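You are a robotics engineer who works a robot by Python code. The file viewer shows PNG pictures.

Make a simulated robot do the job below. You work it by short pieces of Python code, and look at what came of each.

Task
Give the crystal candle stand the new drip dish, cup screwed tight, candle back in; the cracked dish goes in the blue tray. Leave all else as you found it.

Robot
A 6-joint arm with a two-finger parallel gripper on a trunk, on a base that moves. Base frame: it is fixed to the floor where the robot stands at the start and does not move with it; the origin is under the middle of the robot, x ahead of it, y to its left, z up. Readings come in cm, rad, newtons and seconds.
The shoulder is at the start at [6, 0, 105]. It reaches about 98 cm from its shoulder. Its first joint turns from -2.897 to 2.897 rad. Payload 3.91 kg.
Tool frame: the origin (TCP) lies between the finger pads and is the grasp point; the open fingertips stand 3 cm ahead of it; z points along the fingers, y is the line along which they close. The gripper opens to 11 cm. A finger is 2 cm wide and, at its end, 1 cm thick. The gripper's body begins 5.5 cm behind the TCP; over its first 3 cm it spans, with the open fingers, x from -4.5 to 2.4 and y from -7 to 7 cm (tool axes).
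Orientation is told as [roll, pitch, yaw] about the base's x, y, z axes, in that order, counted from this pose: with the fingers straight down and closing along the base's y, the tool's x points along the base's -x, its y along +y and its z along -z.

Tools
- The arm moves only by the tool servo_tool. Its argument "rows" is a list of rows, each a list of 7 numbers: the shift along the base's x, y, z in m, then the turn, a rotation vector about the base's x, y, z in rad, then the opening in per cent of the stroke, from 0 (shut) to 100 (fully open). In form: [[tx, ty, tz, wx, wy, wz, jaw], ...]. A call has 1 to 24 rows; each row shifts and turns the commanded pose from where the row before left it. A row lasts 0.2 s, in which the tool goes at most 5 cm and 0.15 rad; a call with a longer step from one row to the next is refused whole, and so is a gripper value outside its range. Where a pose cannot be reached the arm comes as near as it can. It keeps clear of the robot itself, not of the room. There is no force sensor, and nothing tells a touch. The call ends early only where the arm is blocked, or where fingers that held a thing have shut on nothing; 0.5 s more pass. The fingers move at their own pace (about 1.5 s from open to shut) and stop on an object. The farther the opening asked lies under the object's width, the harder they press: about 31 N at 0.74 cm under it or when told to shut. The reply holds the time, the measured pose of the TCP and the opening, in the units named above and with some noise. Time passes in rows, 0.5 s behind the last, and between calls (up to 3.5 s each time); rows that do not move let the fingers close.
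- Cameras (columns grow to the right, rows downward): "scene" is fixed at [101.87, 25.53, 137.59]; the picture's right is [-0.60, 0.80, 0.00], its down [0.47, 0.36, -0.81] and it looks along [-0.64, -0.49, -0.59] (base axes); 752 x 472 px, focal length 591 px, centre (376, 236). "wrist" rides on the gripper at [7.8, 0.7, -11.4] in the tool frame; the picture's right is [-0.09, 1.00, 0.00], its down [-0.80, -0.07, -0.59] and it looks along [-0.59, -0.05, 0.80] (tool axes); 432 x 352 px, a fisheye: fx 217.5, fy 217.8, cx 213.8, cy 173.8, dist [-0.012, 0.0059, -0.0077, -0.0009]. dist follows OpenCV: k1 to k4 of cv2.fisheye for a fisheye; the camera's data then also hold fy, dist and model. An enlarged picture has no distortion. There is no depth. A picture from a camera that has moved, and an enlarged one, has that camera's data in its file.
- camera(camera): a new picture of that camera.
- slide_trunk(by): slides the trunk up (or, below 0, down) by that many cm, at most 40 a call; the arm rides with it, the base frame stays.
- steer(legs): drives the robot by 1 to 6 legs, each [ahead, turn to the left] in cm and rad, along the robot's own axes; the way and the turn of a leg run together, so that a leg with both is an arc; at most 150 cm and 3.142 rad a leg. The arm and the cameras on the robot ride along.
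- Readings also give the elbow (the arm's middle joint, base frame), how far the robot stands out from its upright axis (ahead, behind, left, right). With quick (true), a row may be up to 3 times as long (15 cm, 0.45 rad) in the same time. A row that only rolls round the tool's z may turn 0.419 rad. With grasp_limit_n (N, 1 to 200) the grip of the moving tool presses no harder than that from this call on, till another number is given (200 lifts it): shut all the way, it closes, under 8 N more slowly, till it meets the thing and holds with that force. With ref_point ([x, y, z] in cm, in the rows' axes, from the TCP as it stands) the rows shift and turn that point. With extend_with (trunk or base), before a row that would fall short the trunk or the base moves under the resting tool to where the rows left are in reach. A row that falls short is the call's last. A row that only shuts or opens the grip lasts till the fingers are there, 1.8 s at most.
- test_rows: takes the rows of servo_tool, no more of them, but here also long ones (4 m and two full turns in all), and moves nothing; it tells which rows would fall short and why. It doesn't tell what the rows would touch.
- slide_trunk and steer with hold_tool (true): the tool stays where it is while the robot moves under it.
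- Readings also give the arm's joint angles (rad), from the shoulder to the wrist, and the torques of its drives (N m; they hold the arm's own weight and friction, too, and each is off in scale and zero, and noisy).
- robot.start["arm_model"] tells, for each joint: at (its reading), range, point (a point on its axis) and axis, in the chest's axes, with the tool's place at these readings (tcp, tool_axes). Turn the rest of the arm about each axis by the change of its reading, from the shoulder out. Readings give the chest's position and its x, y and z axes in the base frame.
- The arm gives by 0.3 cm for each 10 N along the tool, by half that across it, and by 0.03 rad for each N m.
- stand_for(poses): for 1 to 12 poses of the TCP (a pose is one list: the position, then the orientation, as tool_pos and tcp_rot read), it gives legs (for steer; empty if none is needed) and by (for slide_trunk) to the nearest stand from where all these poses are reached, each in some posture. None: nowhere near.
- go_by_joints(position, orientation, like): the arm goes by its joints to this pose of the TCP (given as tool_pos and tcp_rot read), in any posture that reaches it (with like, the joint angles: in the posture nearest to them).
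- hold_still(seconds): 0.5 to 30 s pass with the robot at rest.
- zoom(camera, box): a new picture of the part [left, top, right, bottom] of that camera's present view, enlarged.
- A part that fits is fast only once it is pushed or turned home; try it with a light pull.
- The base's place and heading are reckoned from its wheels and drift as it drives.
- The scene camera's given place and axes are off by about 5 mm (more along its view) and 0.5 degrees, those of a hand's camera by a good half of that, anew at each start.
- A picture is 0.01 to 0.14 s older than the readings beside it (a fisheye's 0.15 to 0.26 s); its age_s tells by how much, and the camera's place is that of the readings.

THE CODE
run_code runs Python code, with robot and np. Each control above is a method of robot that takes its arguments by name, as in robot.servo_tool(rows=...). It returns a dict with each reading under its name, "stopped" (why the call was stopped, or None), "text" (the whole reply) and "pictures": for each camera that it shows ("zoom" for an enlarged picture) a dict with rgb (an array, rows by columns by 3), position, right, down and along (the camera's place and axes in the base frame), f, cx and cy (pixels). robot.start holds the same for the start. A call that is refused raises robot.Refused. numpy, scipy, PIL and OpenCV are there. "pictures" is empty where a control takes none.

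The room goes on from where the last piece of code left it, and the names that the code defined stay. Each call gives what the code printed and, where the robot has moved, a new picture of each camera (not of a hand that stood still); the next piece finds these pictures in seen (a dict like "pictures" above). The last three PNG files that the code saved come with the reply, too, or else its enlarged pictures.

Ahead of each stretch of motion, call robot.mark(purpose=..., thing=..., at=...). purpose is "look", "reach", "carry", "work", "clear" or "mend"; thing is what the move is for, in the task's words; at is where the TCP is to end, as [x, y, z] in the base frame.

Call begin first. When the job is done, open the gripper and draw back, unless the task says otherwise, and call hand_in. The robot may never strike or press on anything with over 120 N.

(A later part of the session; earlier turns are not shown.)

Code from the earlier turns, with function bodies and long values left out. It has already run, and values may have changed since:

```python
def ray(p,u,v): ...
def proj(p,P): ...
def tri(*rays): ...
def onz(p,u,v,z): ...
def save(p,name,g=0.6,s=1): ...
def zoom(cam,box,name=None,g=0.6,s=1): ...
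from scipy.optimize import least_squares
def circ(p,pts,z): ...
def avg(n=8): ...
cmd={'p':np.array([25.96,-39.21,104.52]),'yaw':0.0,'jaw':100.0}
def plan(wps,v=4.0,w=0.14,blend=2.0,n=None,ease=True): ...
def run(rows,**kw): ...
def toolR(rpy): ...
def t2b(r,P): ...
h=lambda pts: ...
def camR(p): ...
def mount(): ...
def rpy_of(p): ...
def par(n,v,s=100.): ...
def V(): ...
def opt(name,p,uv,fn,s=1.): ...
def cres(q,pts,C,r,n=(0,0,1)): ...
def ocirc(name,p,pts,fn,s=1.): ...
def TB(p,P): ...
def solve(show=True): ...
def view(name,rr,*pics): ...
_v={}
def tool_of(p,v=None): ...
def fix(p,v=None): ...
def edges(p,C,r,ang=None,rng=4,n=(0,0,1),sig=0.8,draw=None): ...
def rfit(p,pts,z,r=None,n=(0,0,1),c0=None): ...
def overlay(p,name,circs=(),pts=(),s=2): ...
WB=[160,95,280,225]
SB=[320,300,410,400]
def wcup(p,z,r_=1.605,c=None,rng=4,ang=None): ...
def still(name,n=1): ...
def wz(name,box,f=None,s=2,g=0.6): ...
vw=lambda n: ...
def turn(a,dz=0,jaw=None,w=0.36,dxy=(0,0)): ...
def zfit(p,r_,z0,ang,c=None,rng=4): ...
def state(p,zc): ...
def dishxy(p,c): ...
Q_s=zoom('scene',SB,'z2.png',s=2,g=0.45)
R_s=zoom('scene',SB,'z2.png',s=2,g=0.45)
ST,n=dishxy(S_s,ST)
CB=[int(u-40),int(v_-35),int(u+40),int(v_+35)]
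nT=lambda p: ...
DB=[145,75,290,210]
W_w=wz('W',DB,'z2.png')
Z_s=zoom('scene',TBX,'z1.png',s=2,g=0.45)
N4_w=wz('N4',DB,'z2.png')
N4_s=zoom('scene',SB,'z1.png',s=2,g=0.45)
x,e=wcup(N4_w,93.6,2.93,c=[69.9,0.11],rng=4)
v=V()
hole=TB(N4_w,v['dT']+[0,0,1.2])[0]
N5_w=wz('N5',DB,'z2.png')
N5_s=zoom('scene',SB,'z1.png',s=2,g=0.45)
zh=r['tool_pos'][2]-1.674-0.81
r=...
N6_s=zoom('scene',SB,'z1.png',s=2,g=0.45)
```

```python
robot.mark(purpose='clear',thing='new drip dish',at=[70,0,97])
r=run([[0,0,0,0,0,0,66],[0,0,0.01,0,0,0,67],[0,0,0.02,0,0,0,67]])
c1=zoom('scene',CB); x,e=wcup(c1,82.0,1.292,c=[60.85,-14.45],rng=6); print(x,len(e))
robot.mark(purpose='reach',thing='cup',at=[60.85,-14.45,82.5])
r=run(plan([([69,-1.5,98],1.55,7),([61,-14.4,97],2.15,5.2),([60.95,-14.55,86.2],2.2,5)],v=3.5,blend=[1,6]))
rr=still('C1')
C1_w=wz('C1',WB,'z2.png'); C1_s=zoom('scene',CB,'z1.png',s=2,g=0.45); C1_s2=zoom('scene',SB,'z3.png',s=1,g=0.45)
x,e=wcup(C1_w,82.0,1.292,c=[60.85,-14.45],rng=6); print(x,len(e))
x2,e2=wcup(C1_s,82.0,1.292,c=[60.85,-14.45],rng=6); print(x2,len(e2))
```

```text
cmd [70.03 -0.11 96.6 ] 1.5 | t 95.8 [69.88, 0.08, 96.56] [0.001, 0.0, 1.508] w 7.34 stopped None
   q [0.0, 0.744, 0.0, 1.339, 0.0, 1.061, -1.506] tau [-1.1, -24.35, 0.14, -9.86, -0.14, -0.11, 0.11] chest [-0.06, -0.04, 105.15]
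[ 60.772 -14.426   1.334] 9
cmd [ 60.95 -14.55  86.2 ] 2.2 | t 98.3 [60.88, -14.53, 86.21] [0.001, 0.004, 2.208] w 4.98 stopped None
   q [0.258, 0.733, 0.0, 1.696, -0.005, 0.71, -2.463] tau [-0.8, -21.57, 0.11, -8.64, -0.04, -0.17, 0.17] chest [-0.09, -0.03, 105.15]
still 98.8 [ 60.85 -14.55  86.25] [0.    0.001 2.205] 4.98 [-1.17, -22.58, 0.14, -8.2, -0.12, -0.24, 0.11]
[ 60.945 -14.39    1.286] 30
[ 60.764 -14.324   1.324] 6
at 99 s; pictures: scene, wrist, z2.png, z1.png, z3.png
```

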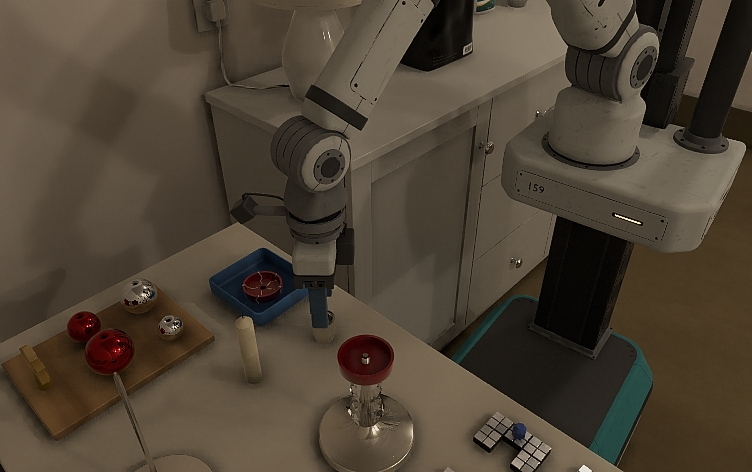

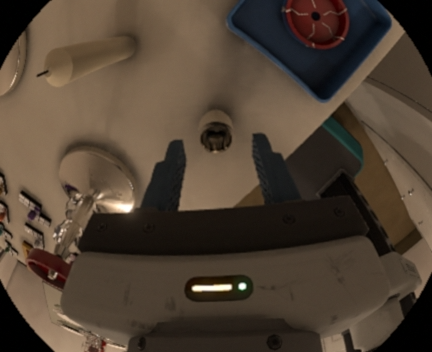

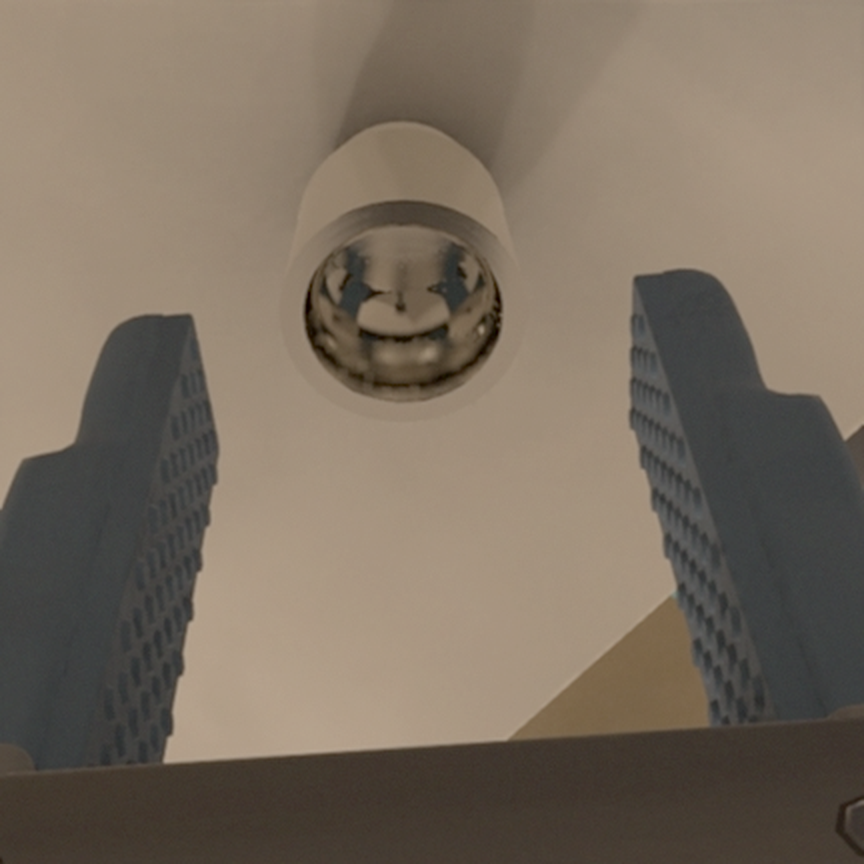

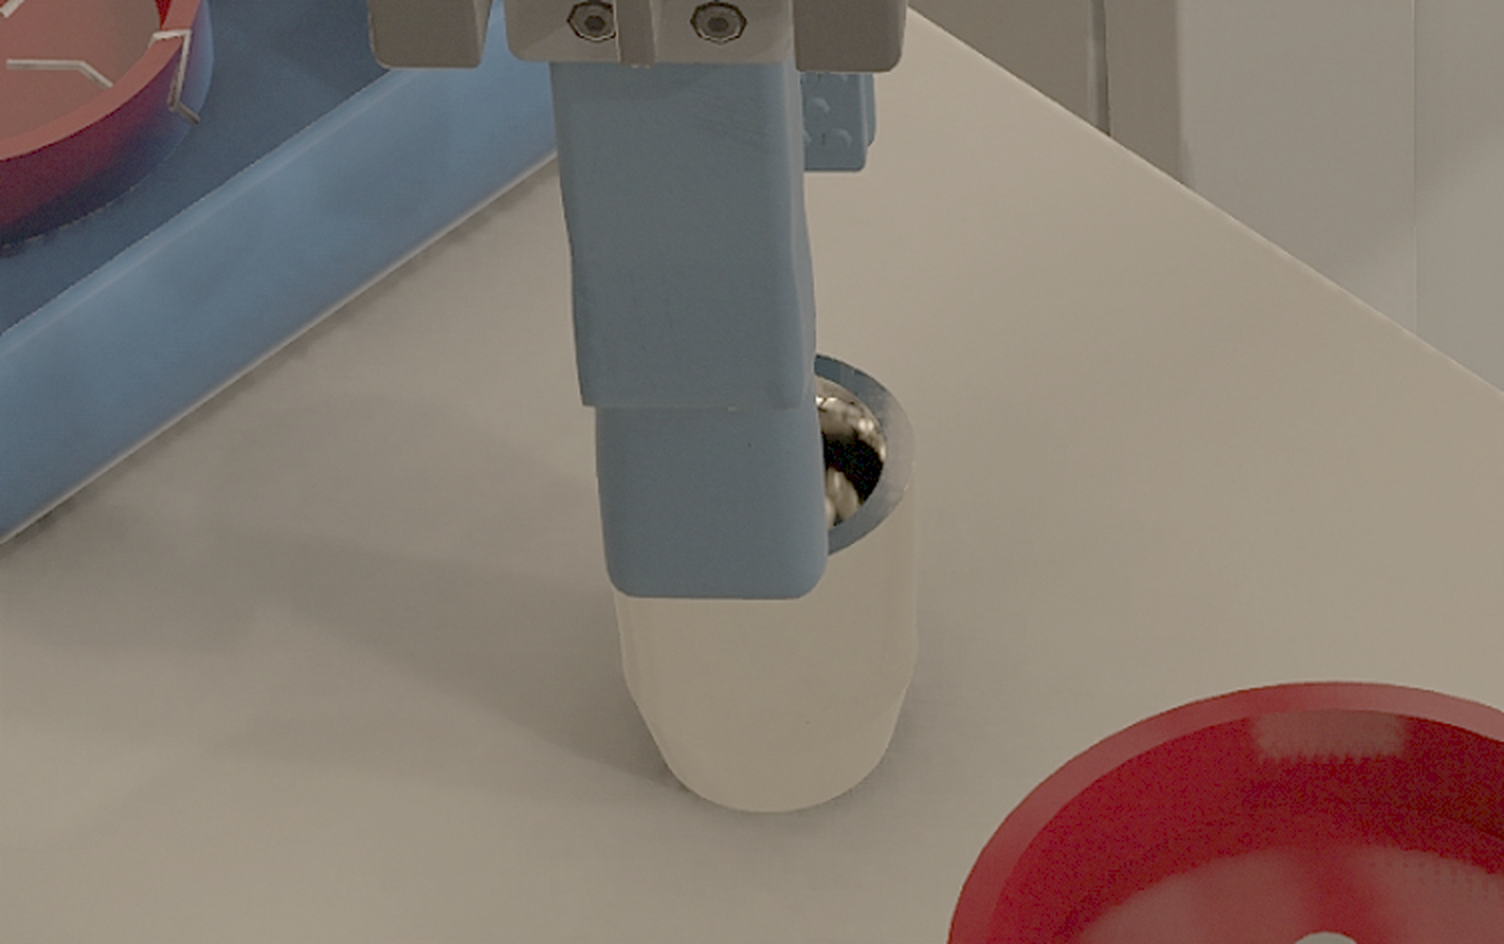

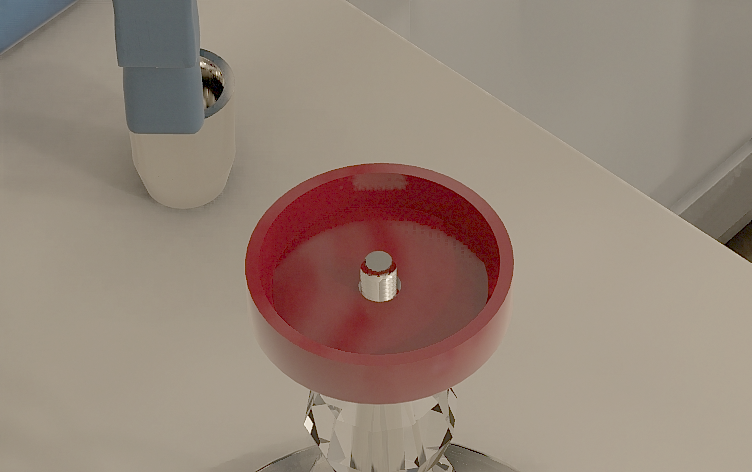

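```python
r=run(plan([([61.03,-14.42,82.5],None,4.2)],v=1.7)+[[0,0,0,0,0,0,4.2/11*100]]*2)
view('C2',r)
C2_w=wz('C2',WB,'z2.png'); C2_s=zoom('scene',CB,'z1.png',s=2,g=0.45)
x,e=wcup(C2_w,82.0,1.292,c=[60.93,-14.4],rng=6); print(x,len(e),x[:2]-r['tool_pos'][:2])
```

```text
cmd [ 61.03 -14.42  82.5 ] 2.2 | t 100.2 [60.89, -14.35, 82.47] [0.002, 0.001, 2.203] w 4.2 stopped None
   q [0.257, 0.799, 0.0, 1.691, -0.002, 0.651, -2.457] tau [-1.14, -22.43, 0.18, -8.09, -0.13, -0.28, 0.13] chest [-0.08, -0.04, 105.15]
[ 61.045 -14.428   1.276] 29 [ 0.155 -0.078]
at 100 s; pictures: scene, wrist, z2.png, z1.png
```

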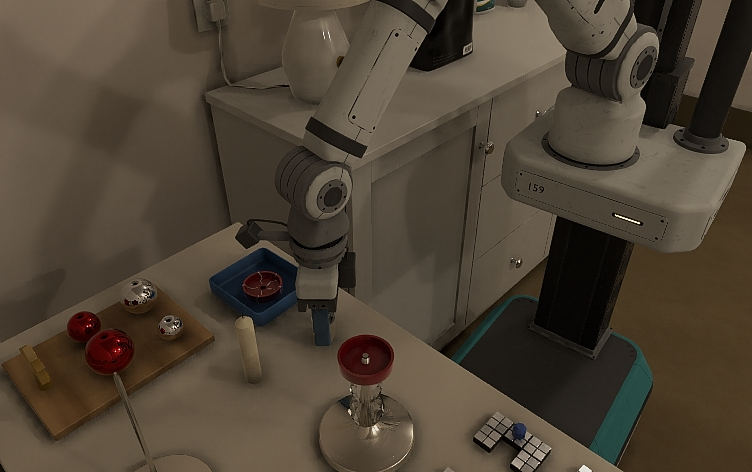

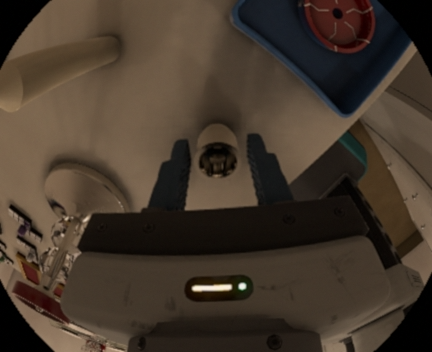

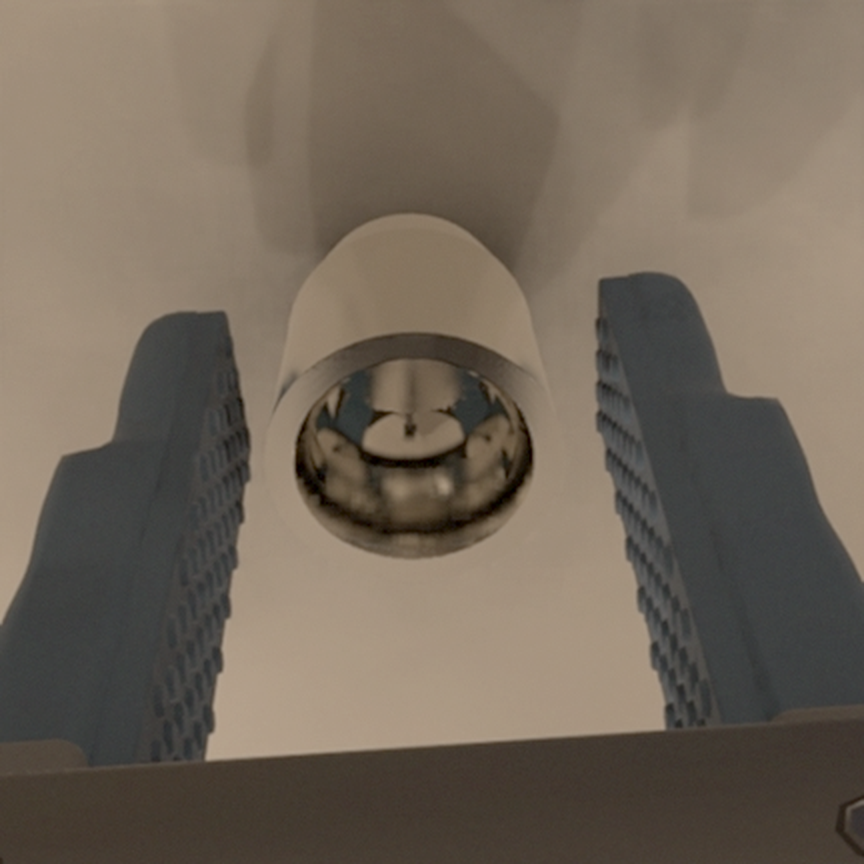

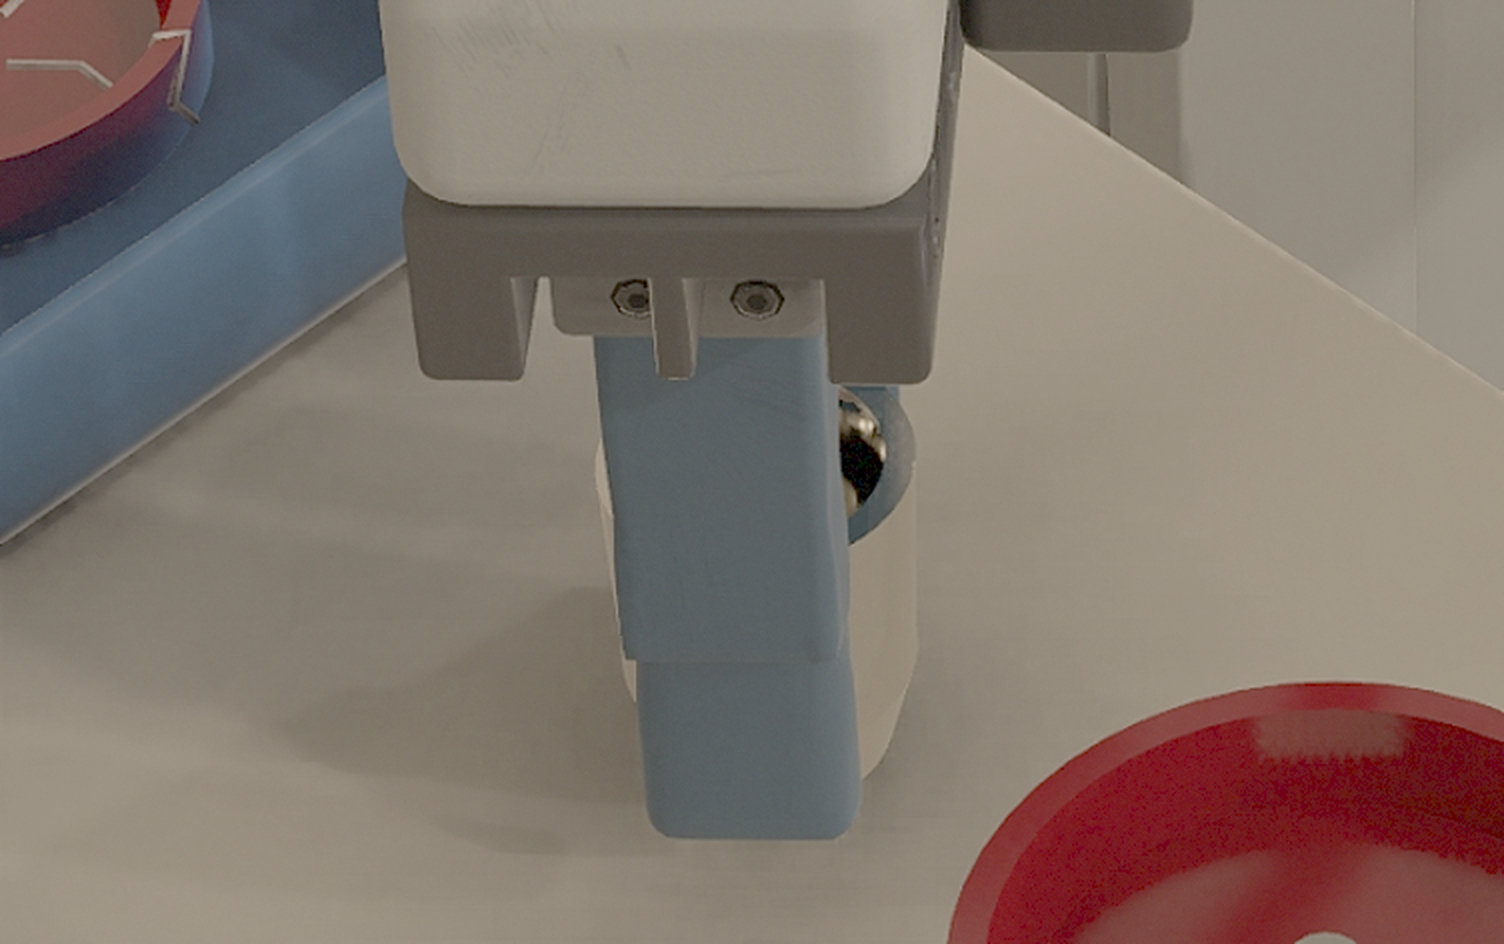

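```python
par('cp',[60.95,-14.4,81.95])
x,e=wcup(C2_w,82.0,1.28,c=[61.04,-14.43],rng=3); ocirc('C2_c',C2_w,e[::2],lambda v:(v['cp'],v['rci']),.7)
x,e=wcup(C1_w,82.0,1.29,c=[60.945,-14.39],rng=3); ocirc('C1_c',C1_w,e[::2],lambda v:(v['cp'],v['rci']),.7)
ocirc('Zs_c',Z_s,h([(1190,840),(1215,795),(1278,777),(1335,793),(1362,833),(1335,880),(1275,897),(1215,882)]),lambda v:(v['cp'],v['rci']),1)
ocirc('C2s_c',C2_s,h([(595,470),(916,445),(890,512),(850,543)]),lambda v:(v['cp'],v['rc']),1)
opt('C2s',C2_s,h([(753,838)]),lambda v:TB(C2_w,[[0,-2.1-0.95,v['Lo']]]),np.array([1,2.5]))
opt('C1s',C1_s,h([(717,598)]),lambda v:TB(C1_w,[[0,-2.49-0.95,v['Lo']]]),np.array([1,2.5]))
solve(['cp','TC2','TC1','rod']); v=V(); print(v['cp']-v['TC2'][:3])
```

```text
rod [69.9547, -0.024, 91.9474] +- [0.023, 0.021, 0.169]
TC1 [60.8967, -14.5294, 86.172, -0.0001, 0.0011, 2.2052] +- [0.021, 0.023, 0.029, 0.001, 0.001, 0.001]
TC2 [60.8772, -14.3478, 82.5024, 0.002, 0.001, 2.203] +- [0.021, 0.023, 0.028, 0.001, 0.001, 0.001]
cp [61.0113, -14.3959, 81.9828] +- [0.022, 0.02, 0.168]
{'LLo': 1.5, 'Af1': 0.3, 'Af2': 0.5, 'W0f': 0.8, 'As': 0.6, 'S0': 0.6, 's_foot': 0.9, 's_dish': 0.5, 's_cup': 0.4, 'A_foot': 0.3, 'A_dish': 0.5, 'A_cup': 0.6, 's_wick': 0.6, 'A_wick': 0.1, 's_nd': 0.6, 's_nh': 0.5, 'A_nh': 0.2, '0_nh': 0.6, 's_co': 0.2, 'A_co': 0.4, '0_co': 0.7, 'B_foot': 0.6, 'B_dish': 0.4, 'B_cup': 0.5, 'B_wick': 0.4, 'Bf': 0.3, 'Bs': 0.1, 'D_foot': 1.1, 'D_dish': 0.6, 'D_cup': 0.5, 'Df': 0.4, 'Ds': 0.7, 'D_cb': 0.7, 'Ds_cb': 0.3, 's_ndb': 0.4, 'zt': 0.8, 'Es_cb': 0.4, 'Es': 0.2, 'touch': 0.4, 'G_foot': 0.5, 'G_dish': 0.6, 'G_cup': 0.6, 'Gf': 0.2, 'Gs': 0.4, 'H_cup': 0.3, 'H_dish': 1.1, 'Hs': 1.0, 'U_ci': 0.5, 'Us_ci': 0.7, 'Us_cb': 0.5, 'cupax': 1.0, 'Us': 0.2, 'W_rod': 0.5, 'Ws_rod': 0.3, 'W_d': 0.2, 'Ws_d':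 0.3, 'Ws': 0.6, 'Wf': 0.6, 'Z_nh': 0.9, 'Z_nd': 0.8, 'Zs': 0.4, 'N2_d': 0.5, 'N2s_d': 0.9, 'N2s': 0.8, 'W_foot': 0.8, 'N4_foot': 0.4, 'N4_d': 0.3, 'N4_h': 0.3, 'N4s_h': 0.6, 'N4s_d': 0.9, 'N4s': 0.7, 'C2_c': 0.5, 'C1_c': 0.5, 'Zs_c': 0.8, 'C2s_c': 0.8, 'C2s': 0.3, 'C1s': 1.3}
[ 0.134 -0.048 -0.52 ]
at 100 s; pictures: none, as the robot has not moved
```

```python
r=run([[0.001,-0.0004,0,0,0,0,35],[0,0,0,0,0,0,0],[0,0,0,0,0,0,0]],grasp_limit_n=200)
assert 2.8<r['width']<3.3
robot.mark(purpose='carry',thing='cup',at=[69.95,-0.02,95.95])
x,y,z=cmd['p']
r=run(plan([([x,y,87],None,None),([x+1,y+1.5,98.3],2.45,None),([70.05,-0.11,98.3],2.9,None),([70.05,-0.11,96.8],None,None)],v=3.3,blend=[2,6,1.5]))
rr=still('C3')
C3_w=wz('C3',DB,'z2.png'); C3_s=zoom('scene',SB,'z1.png',s=2,g=0.45)
```

```text
cmd [ 61.13 -14.46  82.5 ] 2.2 | t 101.1 [60.94, -14.43, 82.44] [0.002, 0.001, 2.203] w 3.03 stopped None
   q [0.257, 0.805, 0.0, 1.686, -0.002, 0.653, -2.459] tau [-0.88, -22.92, 0.06, -7.43, -0.19, -0.21, 0.11] chest [-0.08, -0.03, 105.15]
cmd [70.05 -0.11 96.8 ] 2.9 | t 103.9 [69.85, -0.11, 96.86] [-0.002, 0.002, 2.904] w 3.03 stopped None
   q [0.002, 0.737, 0.0, 1.346, 0.002, 1.058, -2.906] tau [-1.02, -24.58, 0.09, -9.63, -0.15, -0.33, 0.17] chest [-0.09, -0.04, 105.15]
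still 104.4 [69.86 -0.12 96.85] [-0.002  0.002  2.902] 3.03 [-1.08, -24.33, 0.02, -9.98, -0.13, -0.2, 0.12]
at 104 s; pictures: scene, wrist, z2.png, z1.png
```

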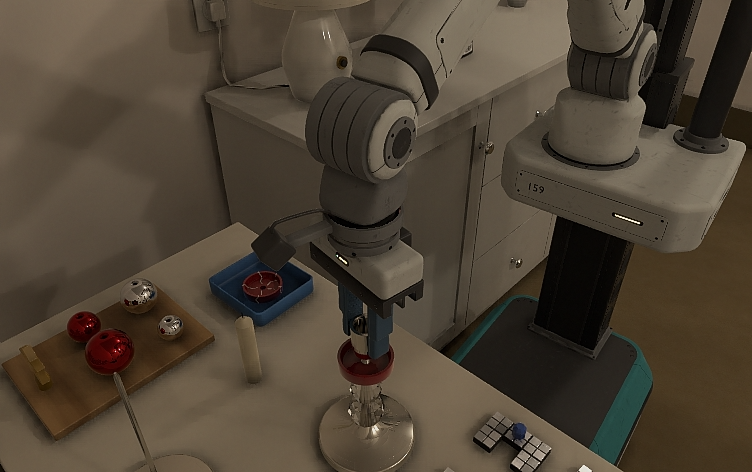

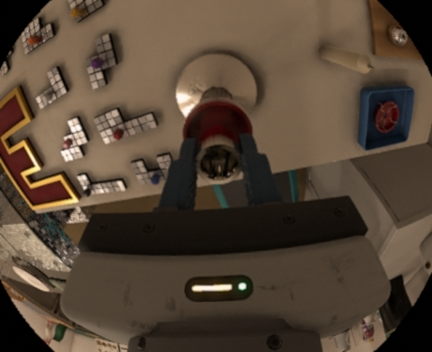

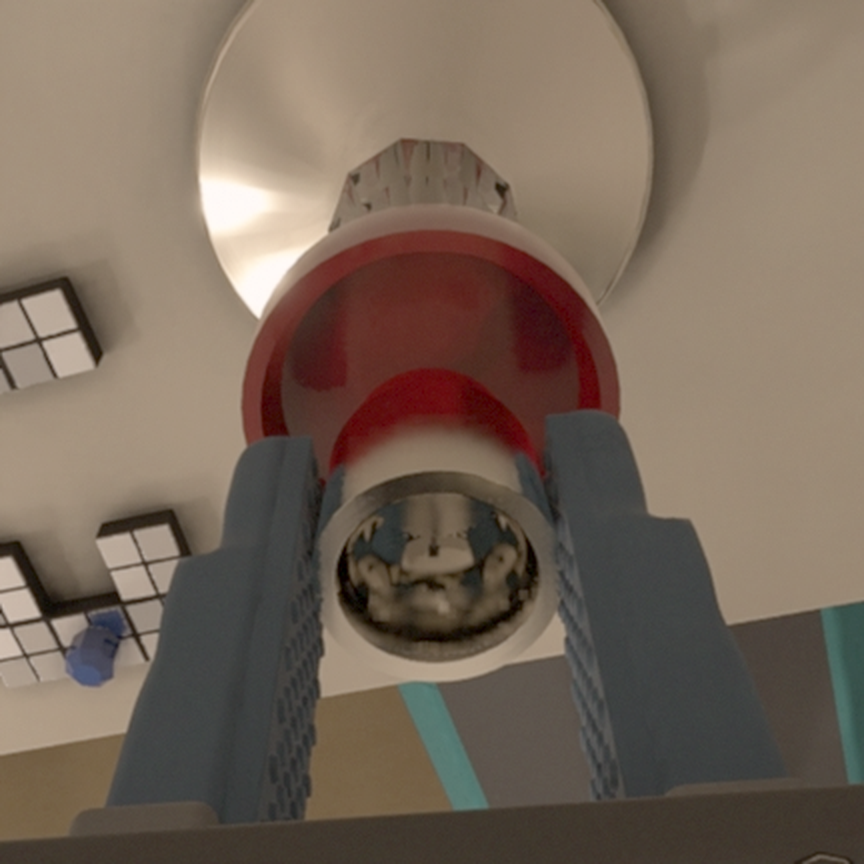

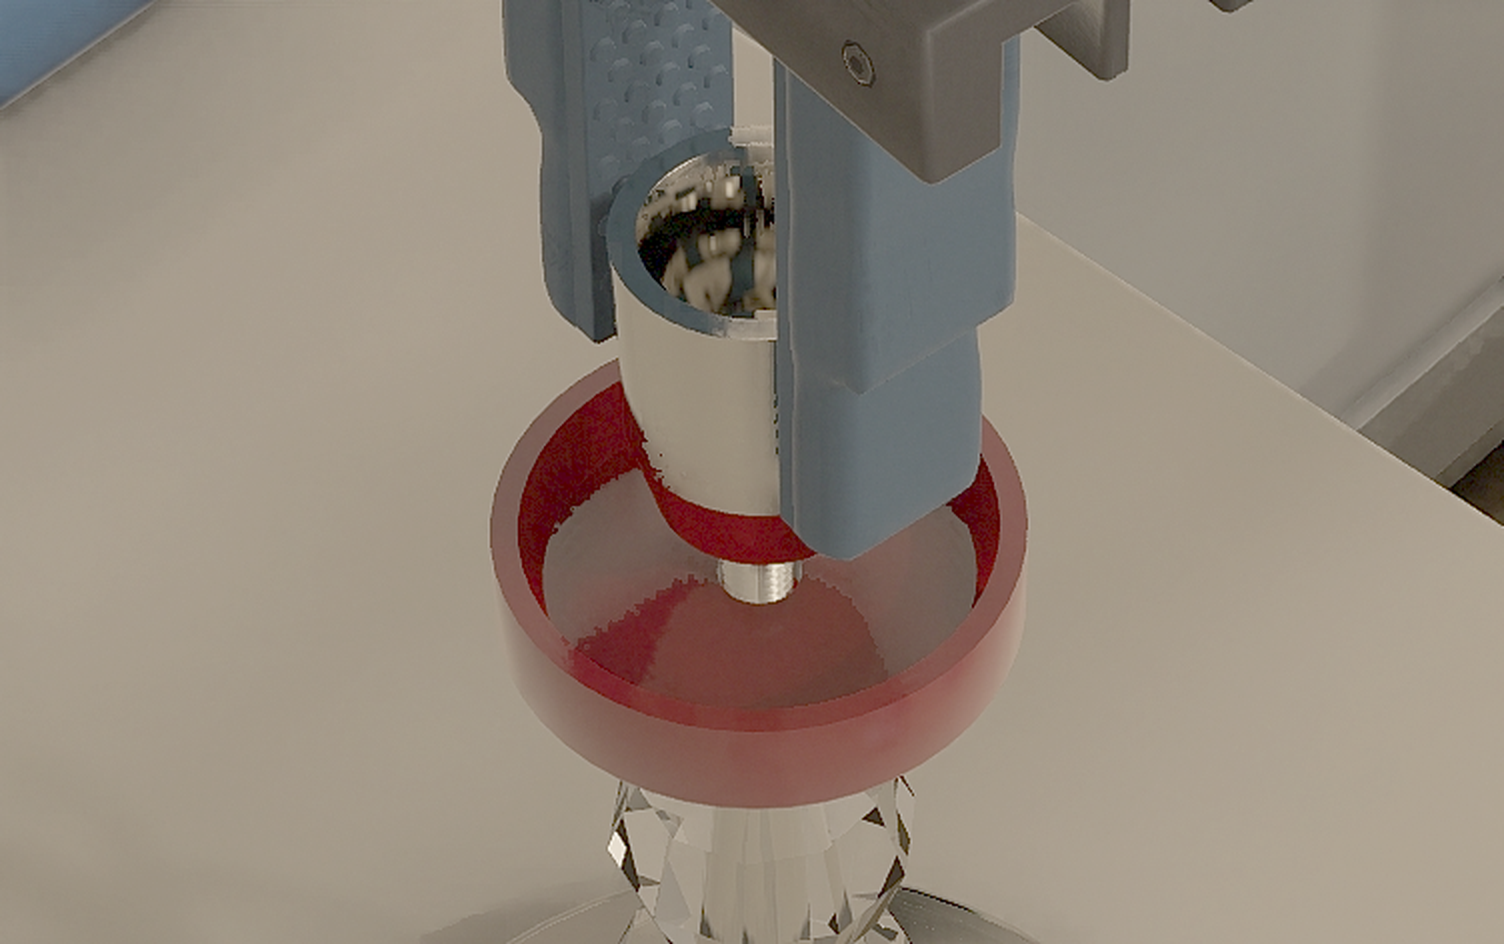

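```python
par('cT',[0,0,0.5]); par('nd3',[69.92,0.0]); par('cB',[0,0])
ocirc('C3_foot',C3_w,h([(198,165),(212,75),(247,3),(604,3),(641,80),(653,160),(638,245),(602,305),(258,320),(216,255)]),lambda v:([*v['rod'][:2],v['zf2']],v['rf2']),1)
ocirc('C3_ci',C3_w,h([(336,577),(365,517),(436,492),(508,514),(538,571),(508,635),(440,661),(368,638)]),lambda v:(TB(C3_w,v['cT'])[0],v['rci']),.7)
ocirc('C3_d',C3_w,h([(241,415),(290,285),(428,230),(565,281),(620,402)]),lambda v:([*v['nd3'],v['zd']],v['rd']),.7)
x,e=wcup(C1_s2,v['zd'],2.94,c=[69.92,0],rng=3,ang=np.arange(130,310,10)); print(x,len(e))
ocirc('C1s_d',C1_s2,e,lambda v:([*v['nd3'],v['zd']],v['rd']),1)
ocirc('C3s_ci',C3_s,h([(637,232),(665,177),(720,149),(765,143),(665,288),(720,316),(765,320)]),lambda v:(TB(C3_w,v['cT'])[0],v['rci']),.8)
ocirc('C3s_cb',C3_s,h([(672,528),(710,555),(758,564),(810,555)]),lambda v:(TB(C3_w,[*v['cB'],v['cT'][2]+3.8])[0],1.2),.8)
opt('C3s',C3_s,h([(781,518)]),lambda v:TB(C3_w,[[v['hw'],-1.515-v['e'],v['L']]]),1.5)
solve(['cT','cB','nd3','TC3','rod','zc','zd']); v=V(); _v['v']=v
b=TB(C3_w,v['cT']+[0,0,3.8])[0]; print(b, v['rod']-b)
```

```text
[69.911 -0.016  2.946] 18
zd [91.9459] +- [0.167]
zc [94.9552] +- [0.167]
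rod [69.9449, -0.0485, 91.9404] +- [0.02, 0.019, 0.168]
TC3 [69.861, -0.0508, 96.8357, -0.003, 0.0024, 2.902] +- [0.021, 0.019, 0.027, 0.001, 0.001, 0.001]
cT [-0.0532, -0.0022, 0.5417] +- [0.021, 0.011, 0.168]
nd3 [69.9107, -0.0237] +- [0.019, 0.017]
cB [-0.0603, 0.0074] +- [0.025, 0.025]
{'LLo': 1.4, 'Af1': 0.3, 'Af2': 0.6, 'W0f': 0.8, 'As': 0.7, 'S0': 0.6, 's_foot': 0.9, 's_dish': 0.5, 's_cup': 0.4, 'A_foot': 0.4, 'A_dish': 0.5, 'A_cup': 0.6, 's_wick': 0.6, 'A_wick': 0.1, 's_nd': 0.6, 's_nh': 0.5, 'A_nh': 0.2, '0_nh': 0.5, 's_co': 0.2, 'A_co': 0.4, '0_co': 0.6, 'B_foot': 0.6, 'B_dish': 0.4, 'B_cup': 0.5, 'B_wick': 0.4, 'Bf': 0.3, 'Bs': 0.2, 'D_foot': 1.1, 'D_dish': 0.7, 'D_cup': 0.5, 'Df': 0.4, 'Ds': 0.7, 'D_cb': 0.7, 'Ds_cb': 0.3, 's_ndb': 0.4, 'zt': 0.8, 'Es_cb': 0.4, 'Es': 0.2, 'touch': 0.4, 'G_foot': 0.5, 'G_dish': 0.6, 'G_cup': 0.6, 'Gf': 0.2, 'Gs': 0.4, 'H_cup': 0.3, 'H_dish': 1.1, 'Hs': 0.9, 'U_ci': 0.5, 'Us_ci': 0.7, 'Us_cb': 0.5, 'cupax': 1.0, 'Us': 0.2, 'W_rod': 1.0, 'Ws_rod': 0.7, 'W_d': 0.3, 'Ws_d': 0.3, 'Ws': 0.6, 'Wf': 0.7, 'Z_nh': 0.9, 'Z_nd': 0.8, 'Zs': 0.3, 'N2_d': 0.5, 'N2s_d': 0.9, 'N2s': 0.8, 'W_foot': 0.8, 'N4_foot': 0.5, 'N4_d': 0.3, 'N4_h': 0.3, 'N4s_h': 0.6, 'N4s_d': 0.9, 'N4s': 0.7, 'C2_c': 0.5, 'C1_c': 0.5, 'Zs_c': 0.8, 'C2s_c': 0.8, 'C2s': 0.3, 'C1s': 1.3, 'C3_foot': 0.8, 'C3_ci': 0.4, 'C3_d': 0.7, 'C1s_d': 0.2, 'C3s_ci': 0.7, 'C3s_cb': 0.3, 'C3s': 0.9}
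[69.823 -0.026 92.494] [ 0.122 -0.023 -0.553]
at 104 s; pictures: none, as the robot has not moved
```

```python
r=run([[0.001,-0.0002,-0.0025,0,0,0,0],[0,0,-0.0015,0,0,0,0],[0,0,0,0,0,0,0],[0,0,0,0,0,0,0]])
view('C4',r)
C4_w=wz('C4',DB,'z2.png'); C4_s=zoom('scene',SB,'z1.png',s=2,g=0.45)
def locate(name,pw,ps,zc0,cT):
    """tool position from the fixed dish (wrist) and the held cup (scene)"""
    v=V(); t=v['T'+name].copy()
    az=np.degrees(t[5])+180
    e1=edges(pw,[*v['nd3'],v['zd']],v['rd'],az+np.arange(-80,81,8),rng=5)
    e2=edges(ps,[*v['rod'][:2],zc0],1.292,rng=4)
    def f(x):
        v['T'+name]=np.r_[x,t[3:]]
        a=cres(fix(pw,v),e1,[*v['nd3'],v['zd']],v['rd']); b=cres(fix(ps,v),e2,TB(pw,cT)[0],1.292)
        return np.r_[a,b,(x-t[:3])/0.2]
    s=least_squares(f,t[:3],loss='cauchy',f_scale=0.5); res=f(s.x)
    print('tool',s.x,'inl',(np.abs(res[:len(e1)])<.7).sum(),len(e1),(np.abs(res[len(e1):-3])<.7).sum(),len(e2))
    return TB(pw,cT+[0,0,3.8])[0]
b=locate('C4',C4_w,C4_s,r['tool_pos'][2]-.54,v['cT']); print(b,v['rod']-b)
```

```text
cmd [70.15 -0.13 96.4 ] 2.9 | t 105.2 [69.98, -0.12, 96.36] [-0.002, 0.001, 2.902] w 3.03 stopped None
   q [0.002, 0.745, 0.0, 1.339, 0.002, 1.056, -2.906] tau [-1.22, -24.83, 0.05, -9.85, -0.13, -0.24, 0.11] chest [-0.07, -0.04, 105.15]
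tool [70.094 -0.078 96.478] inl 18 20 10 19
[70.049 -0.056 92.136] [-0.104  0.007 -0.196]
at 105 s; pictures: scene, wrist, z2.png, z1.png
```

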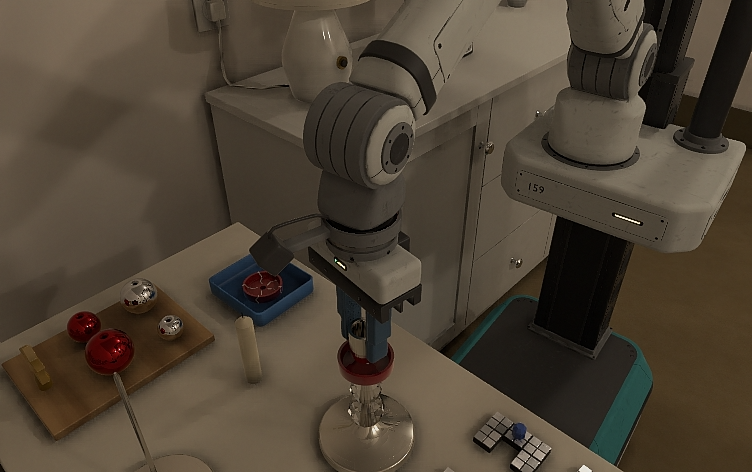

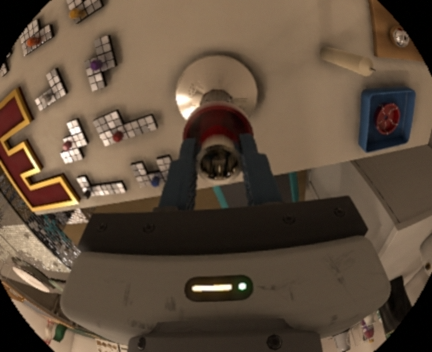

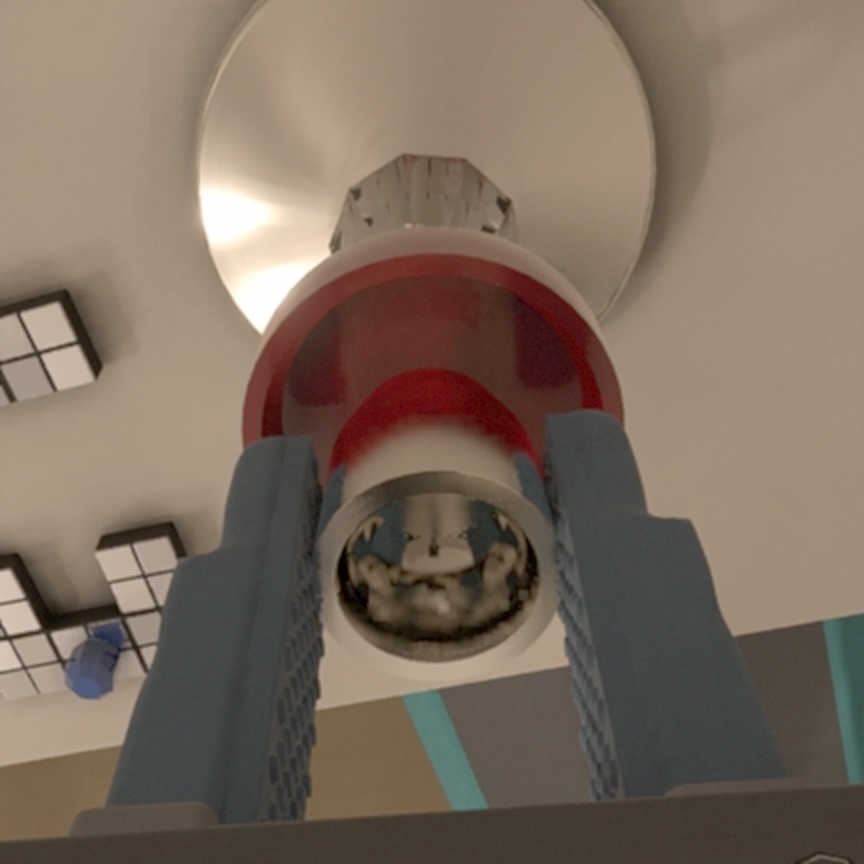

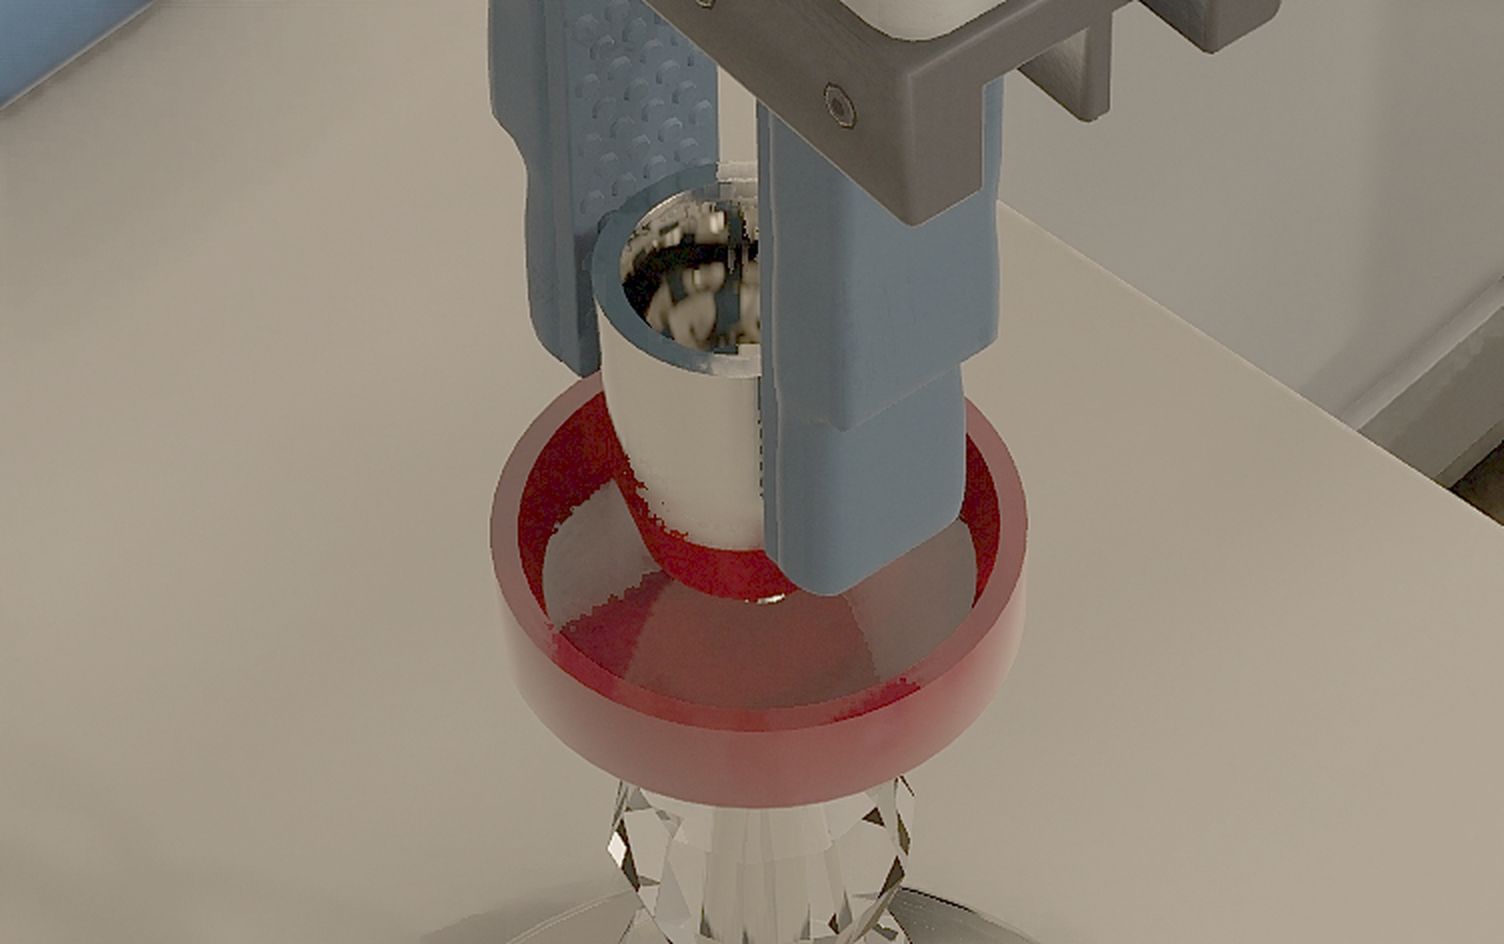

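```python
r=run([[-0.0007,0.0004,-0.001,0,0,0,0],[0,0,-0.001,0,0,0,0],[0,0,0,0,0,0,0],[0,0,0,0,0,0,0]])
view('C5',r)
C5_w=wz('C5',DB); C5_s=zoom('scene',SB,'z1.png',s=2,g=0.45)
b=locate('C5',C5_w,C5_s,r['tool_pos'][2]-.5,v['cT']); print(b,v['rod']-b)
```

```text
cmd [70.08 -0.09 96.2 ] 2.9 | t 106.1 [70.08, 0.08, 96.23] [-0.002, 0.002, 2.902] w 3.03 stopped None
   q [0.0, 0.747, 0.0, 1.342, 0.002, 1.052, -2.904] tau [-1.05, -24.41, 0.14, -9.95, -0.13, -0.23, 0.12] chest [-0.07, -0.04, 105.15]
tool [70.047  0.001 96.327] inl 21 21 15 22
[70.007  0.022 91.985] [-0.062 -0.07  -0.045]
at 106 s; pictures: scene, wrist, z1.png
```

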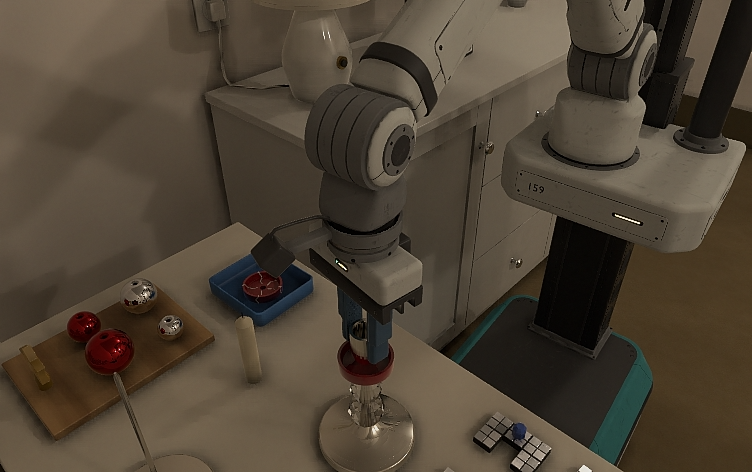

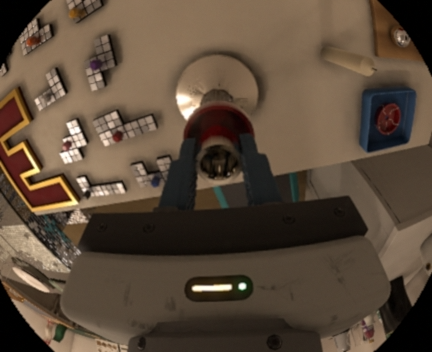

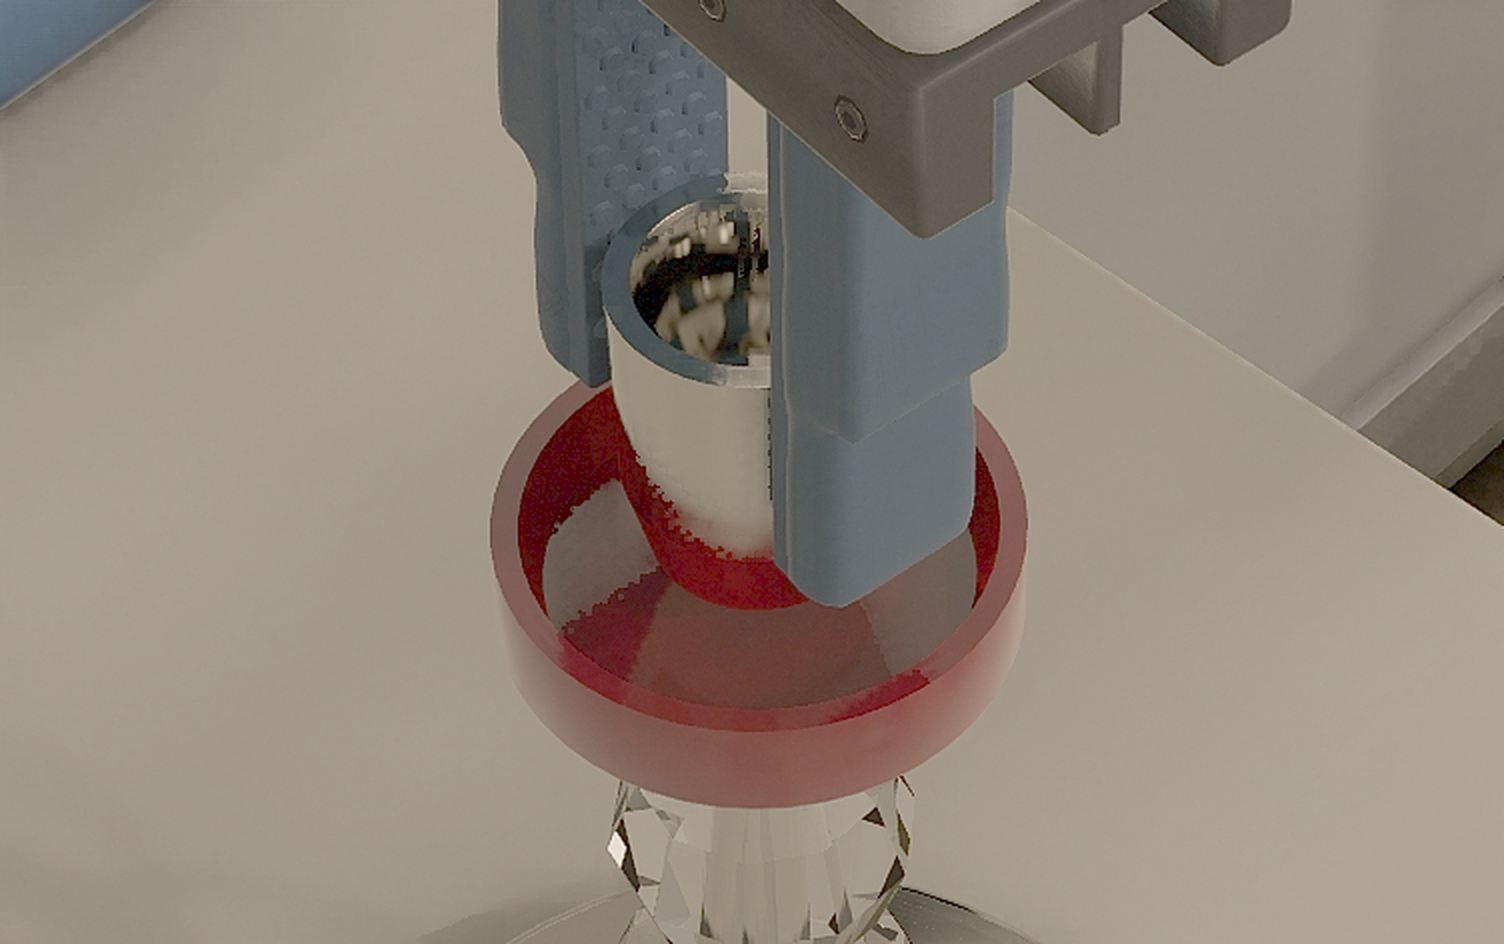

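```python
r=run([[-0.0003,-0.0002,-0.001,0,0,0,0],[0,0,-0.0015,0,0,0,0],[0,0,-0.0015,0,0,0,0],[0,0,0,0,0,0,0]])
C6_s=zoom('scene',SB,'z1.png',s=2,g=0.45)
RC=v['rod'][:2]
print('ref at 3.69 turns out',zfit(R_s,1.292,95.4,None,RC),'3.33',zfit(Q_s,1.292,95.35,None,RC))
print('now',zfit(C6_s,1.292,95.45,None,RC))
```

```text
cmd [70.05 -0.11 95.8 ] 2.9 | t 107.0 [70.03, -0.14, 95.91] [-0.001, 0.001, 2.902] w 3.03 stopped None
   q [0.002, 0.75, 0.0, 1.346, 0.0, 1.045, -2.904] tau [-0.6, -23.76, 0.09, -9.33, -0.11, -0.38, 0.06] chest [-0.09, -0.03, 105.16]
ref at 3.69 turns out (array([ 0.012, 95.383]), 14, 21) 3.33 (array([ 0.041, 95.314]), 32, 34)
now (array([ 0.01 , 95.425]), 13, 22)
at 107 s; pictures: scene, wrist, z1.png
```

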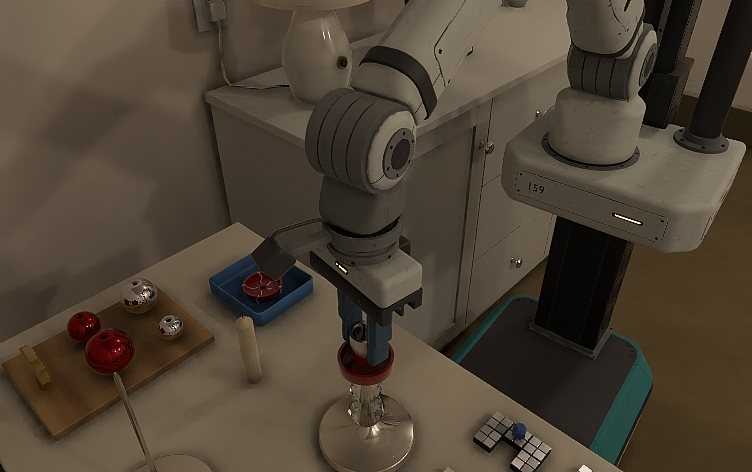

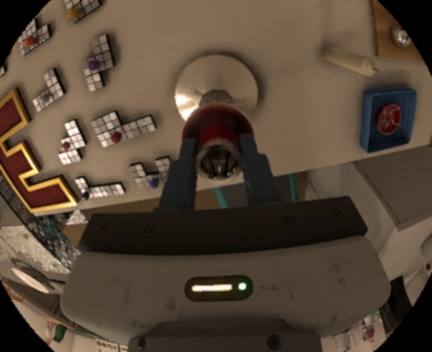

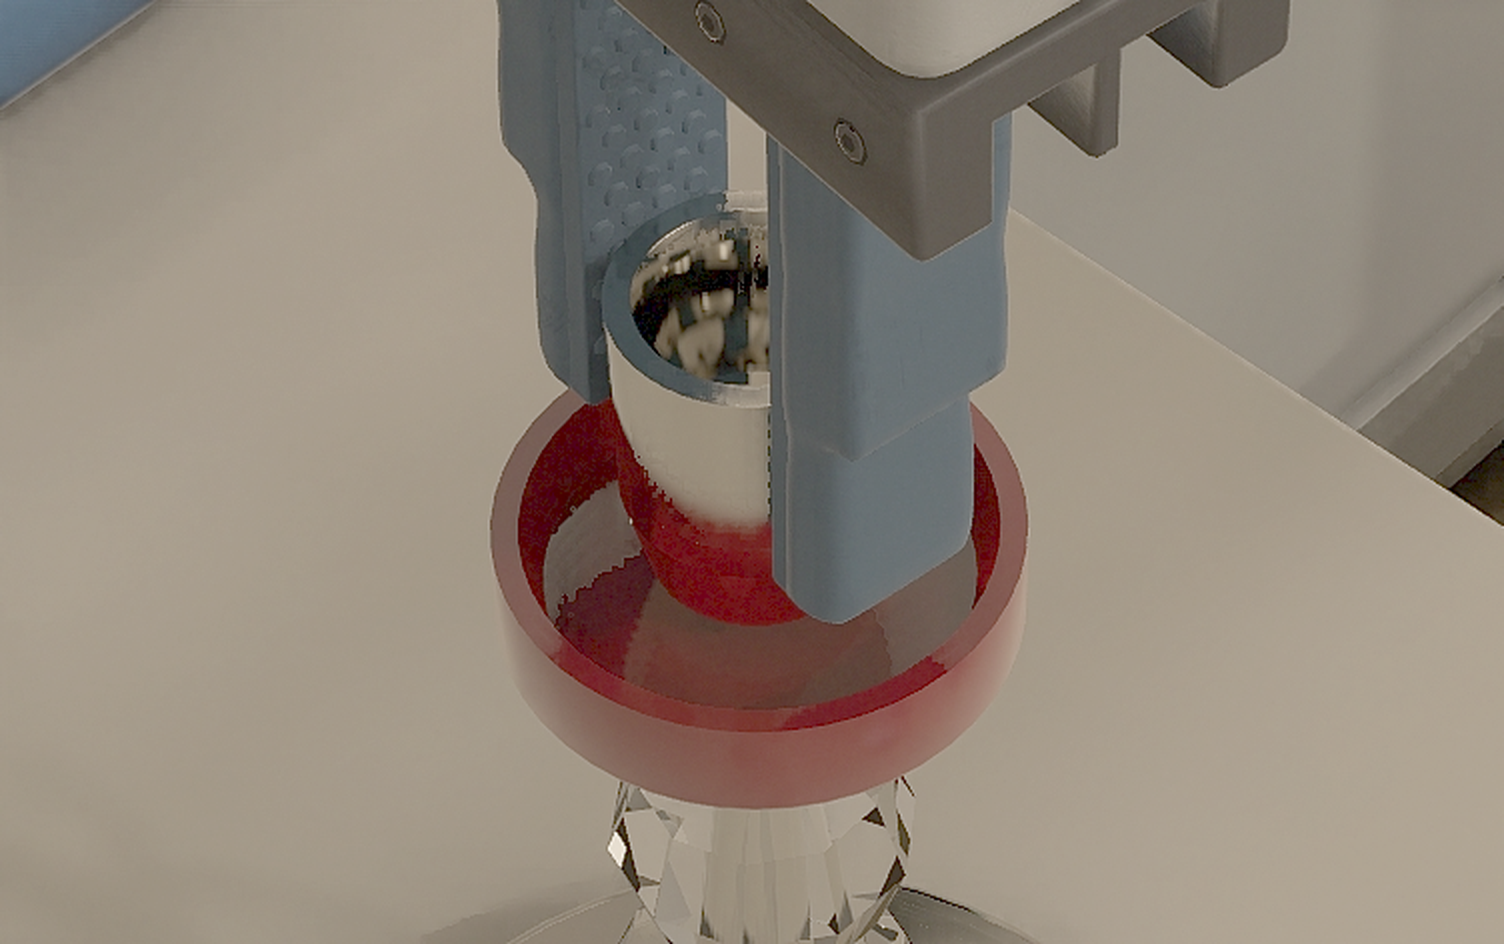

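```python
robot.mark(purpose='work',thing='cup',at=[69.95,-0.04,95.45])
r=run(turn(-5.8,-0.18,0,w=0.35))
s1=zoom('scene',SB,'z1.png',s=2,g=0.45)
def st2(p,z): return 'cup',zfit(p,1.292,z,None,RC),'dish',zfit(p,2.93,90.72,np.arange(-20,100,6),RC,rng=6)
print(st2(C6_s,95.42)); print(st2(s1,95.33))
```

```text
cmd [70.05 -0.11 95.62] -2.9 | t 111.1 [70.08, -0.02, 95.82] [0.003, -0.001, -2.898] w 3.03 stopped None
   q [0.0, 0.752, 0.0, 1.344, -0.002, 1.045, 2.901] tau [-1.04, -22.17, 0.06, -8.76, -0.13, -0.33, 0.16] chest [-0.1, -0.04, 105.15]
('cup', (array([ 0.01 , 95.432]), 12, 24), 'dish', (array([ 0.046, 90.699]), 19, 20))
('cup', (array([ 0.019, 95.301]), 25, 32), 'dish', (array([ 0.045, 90.698]), 19, 20))
at 111 s; pictures: scene, wrist, z1.png
```

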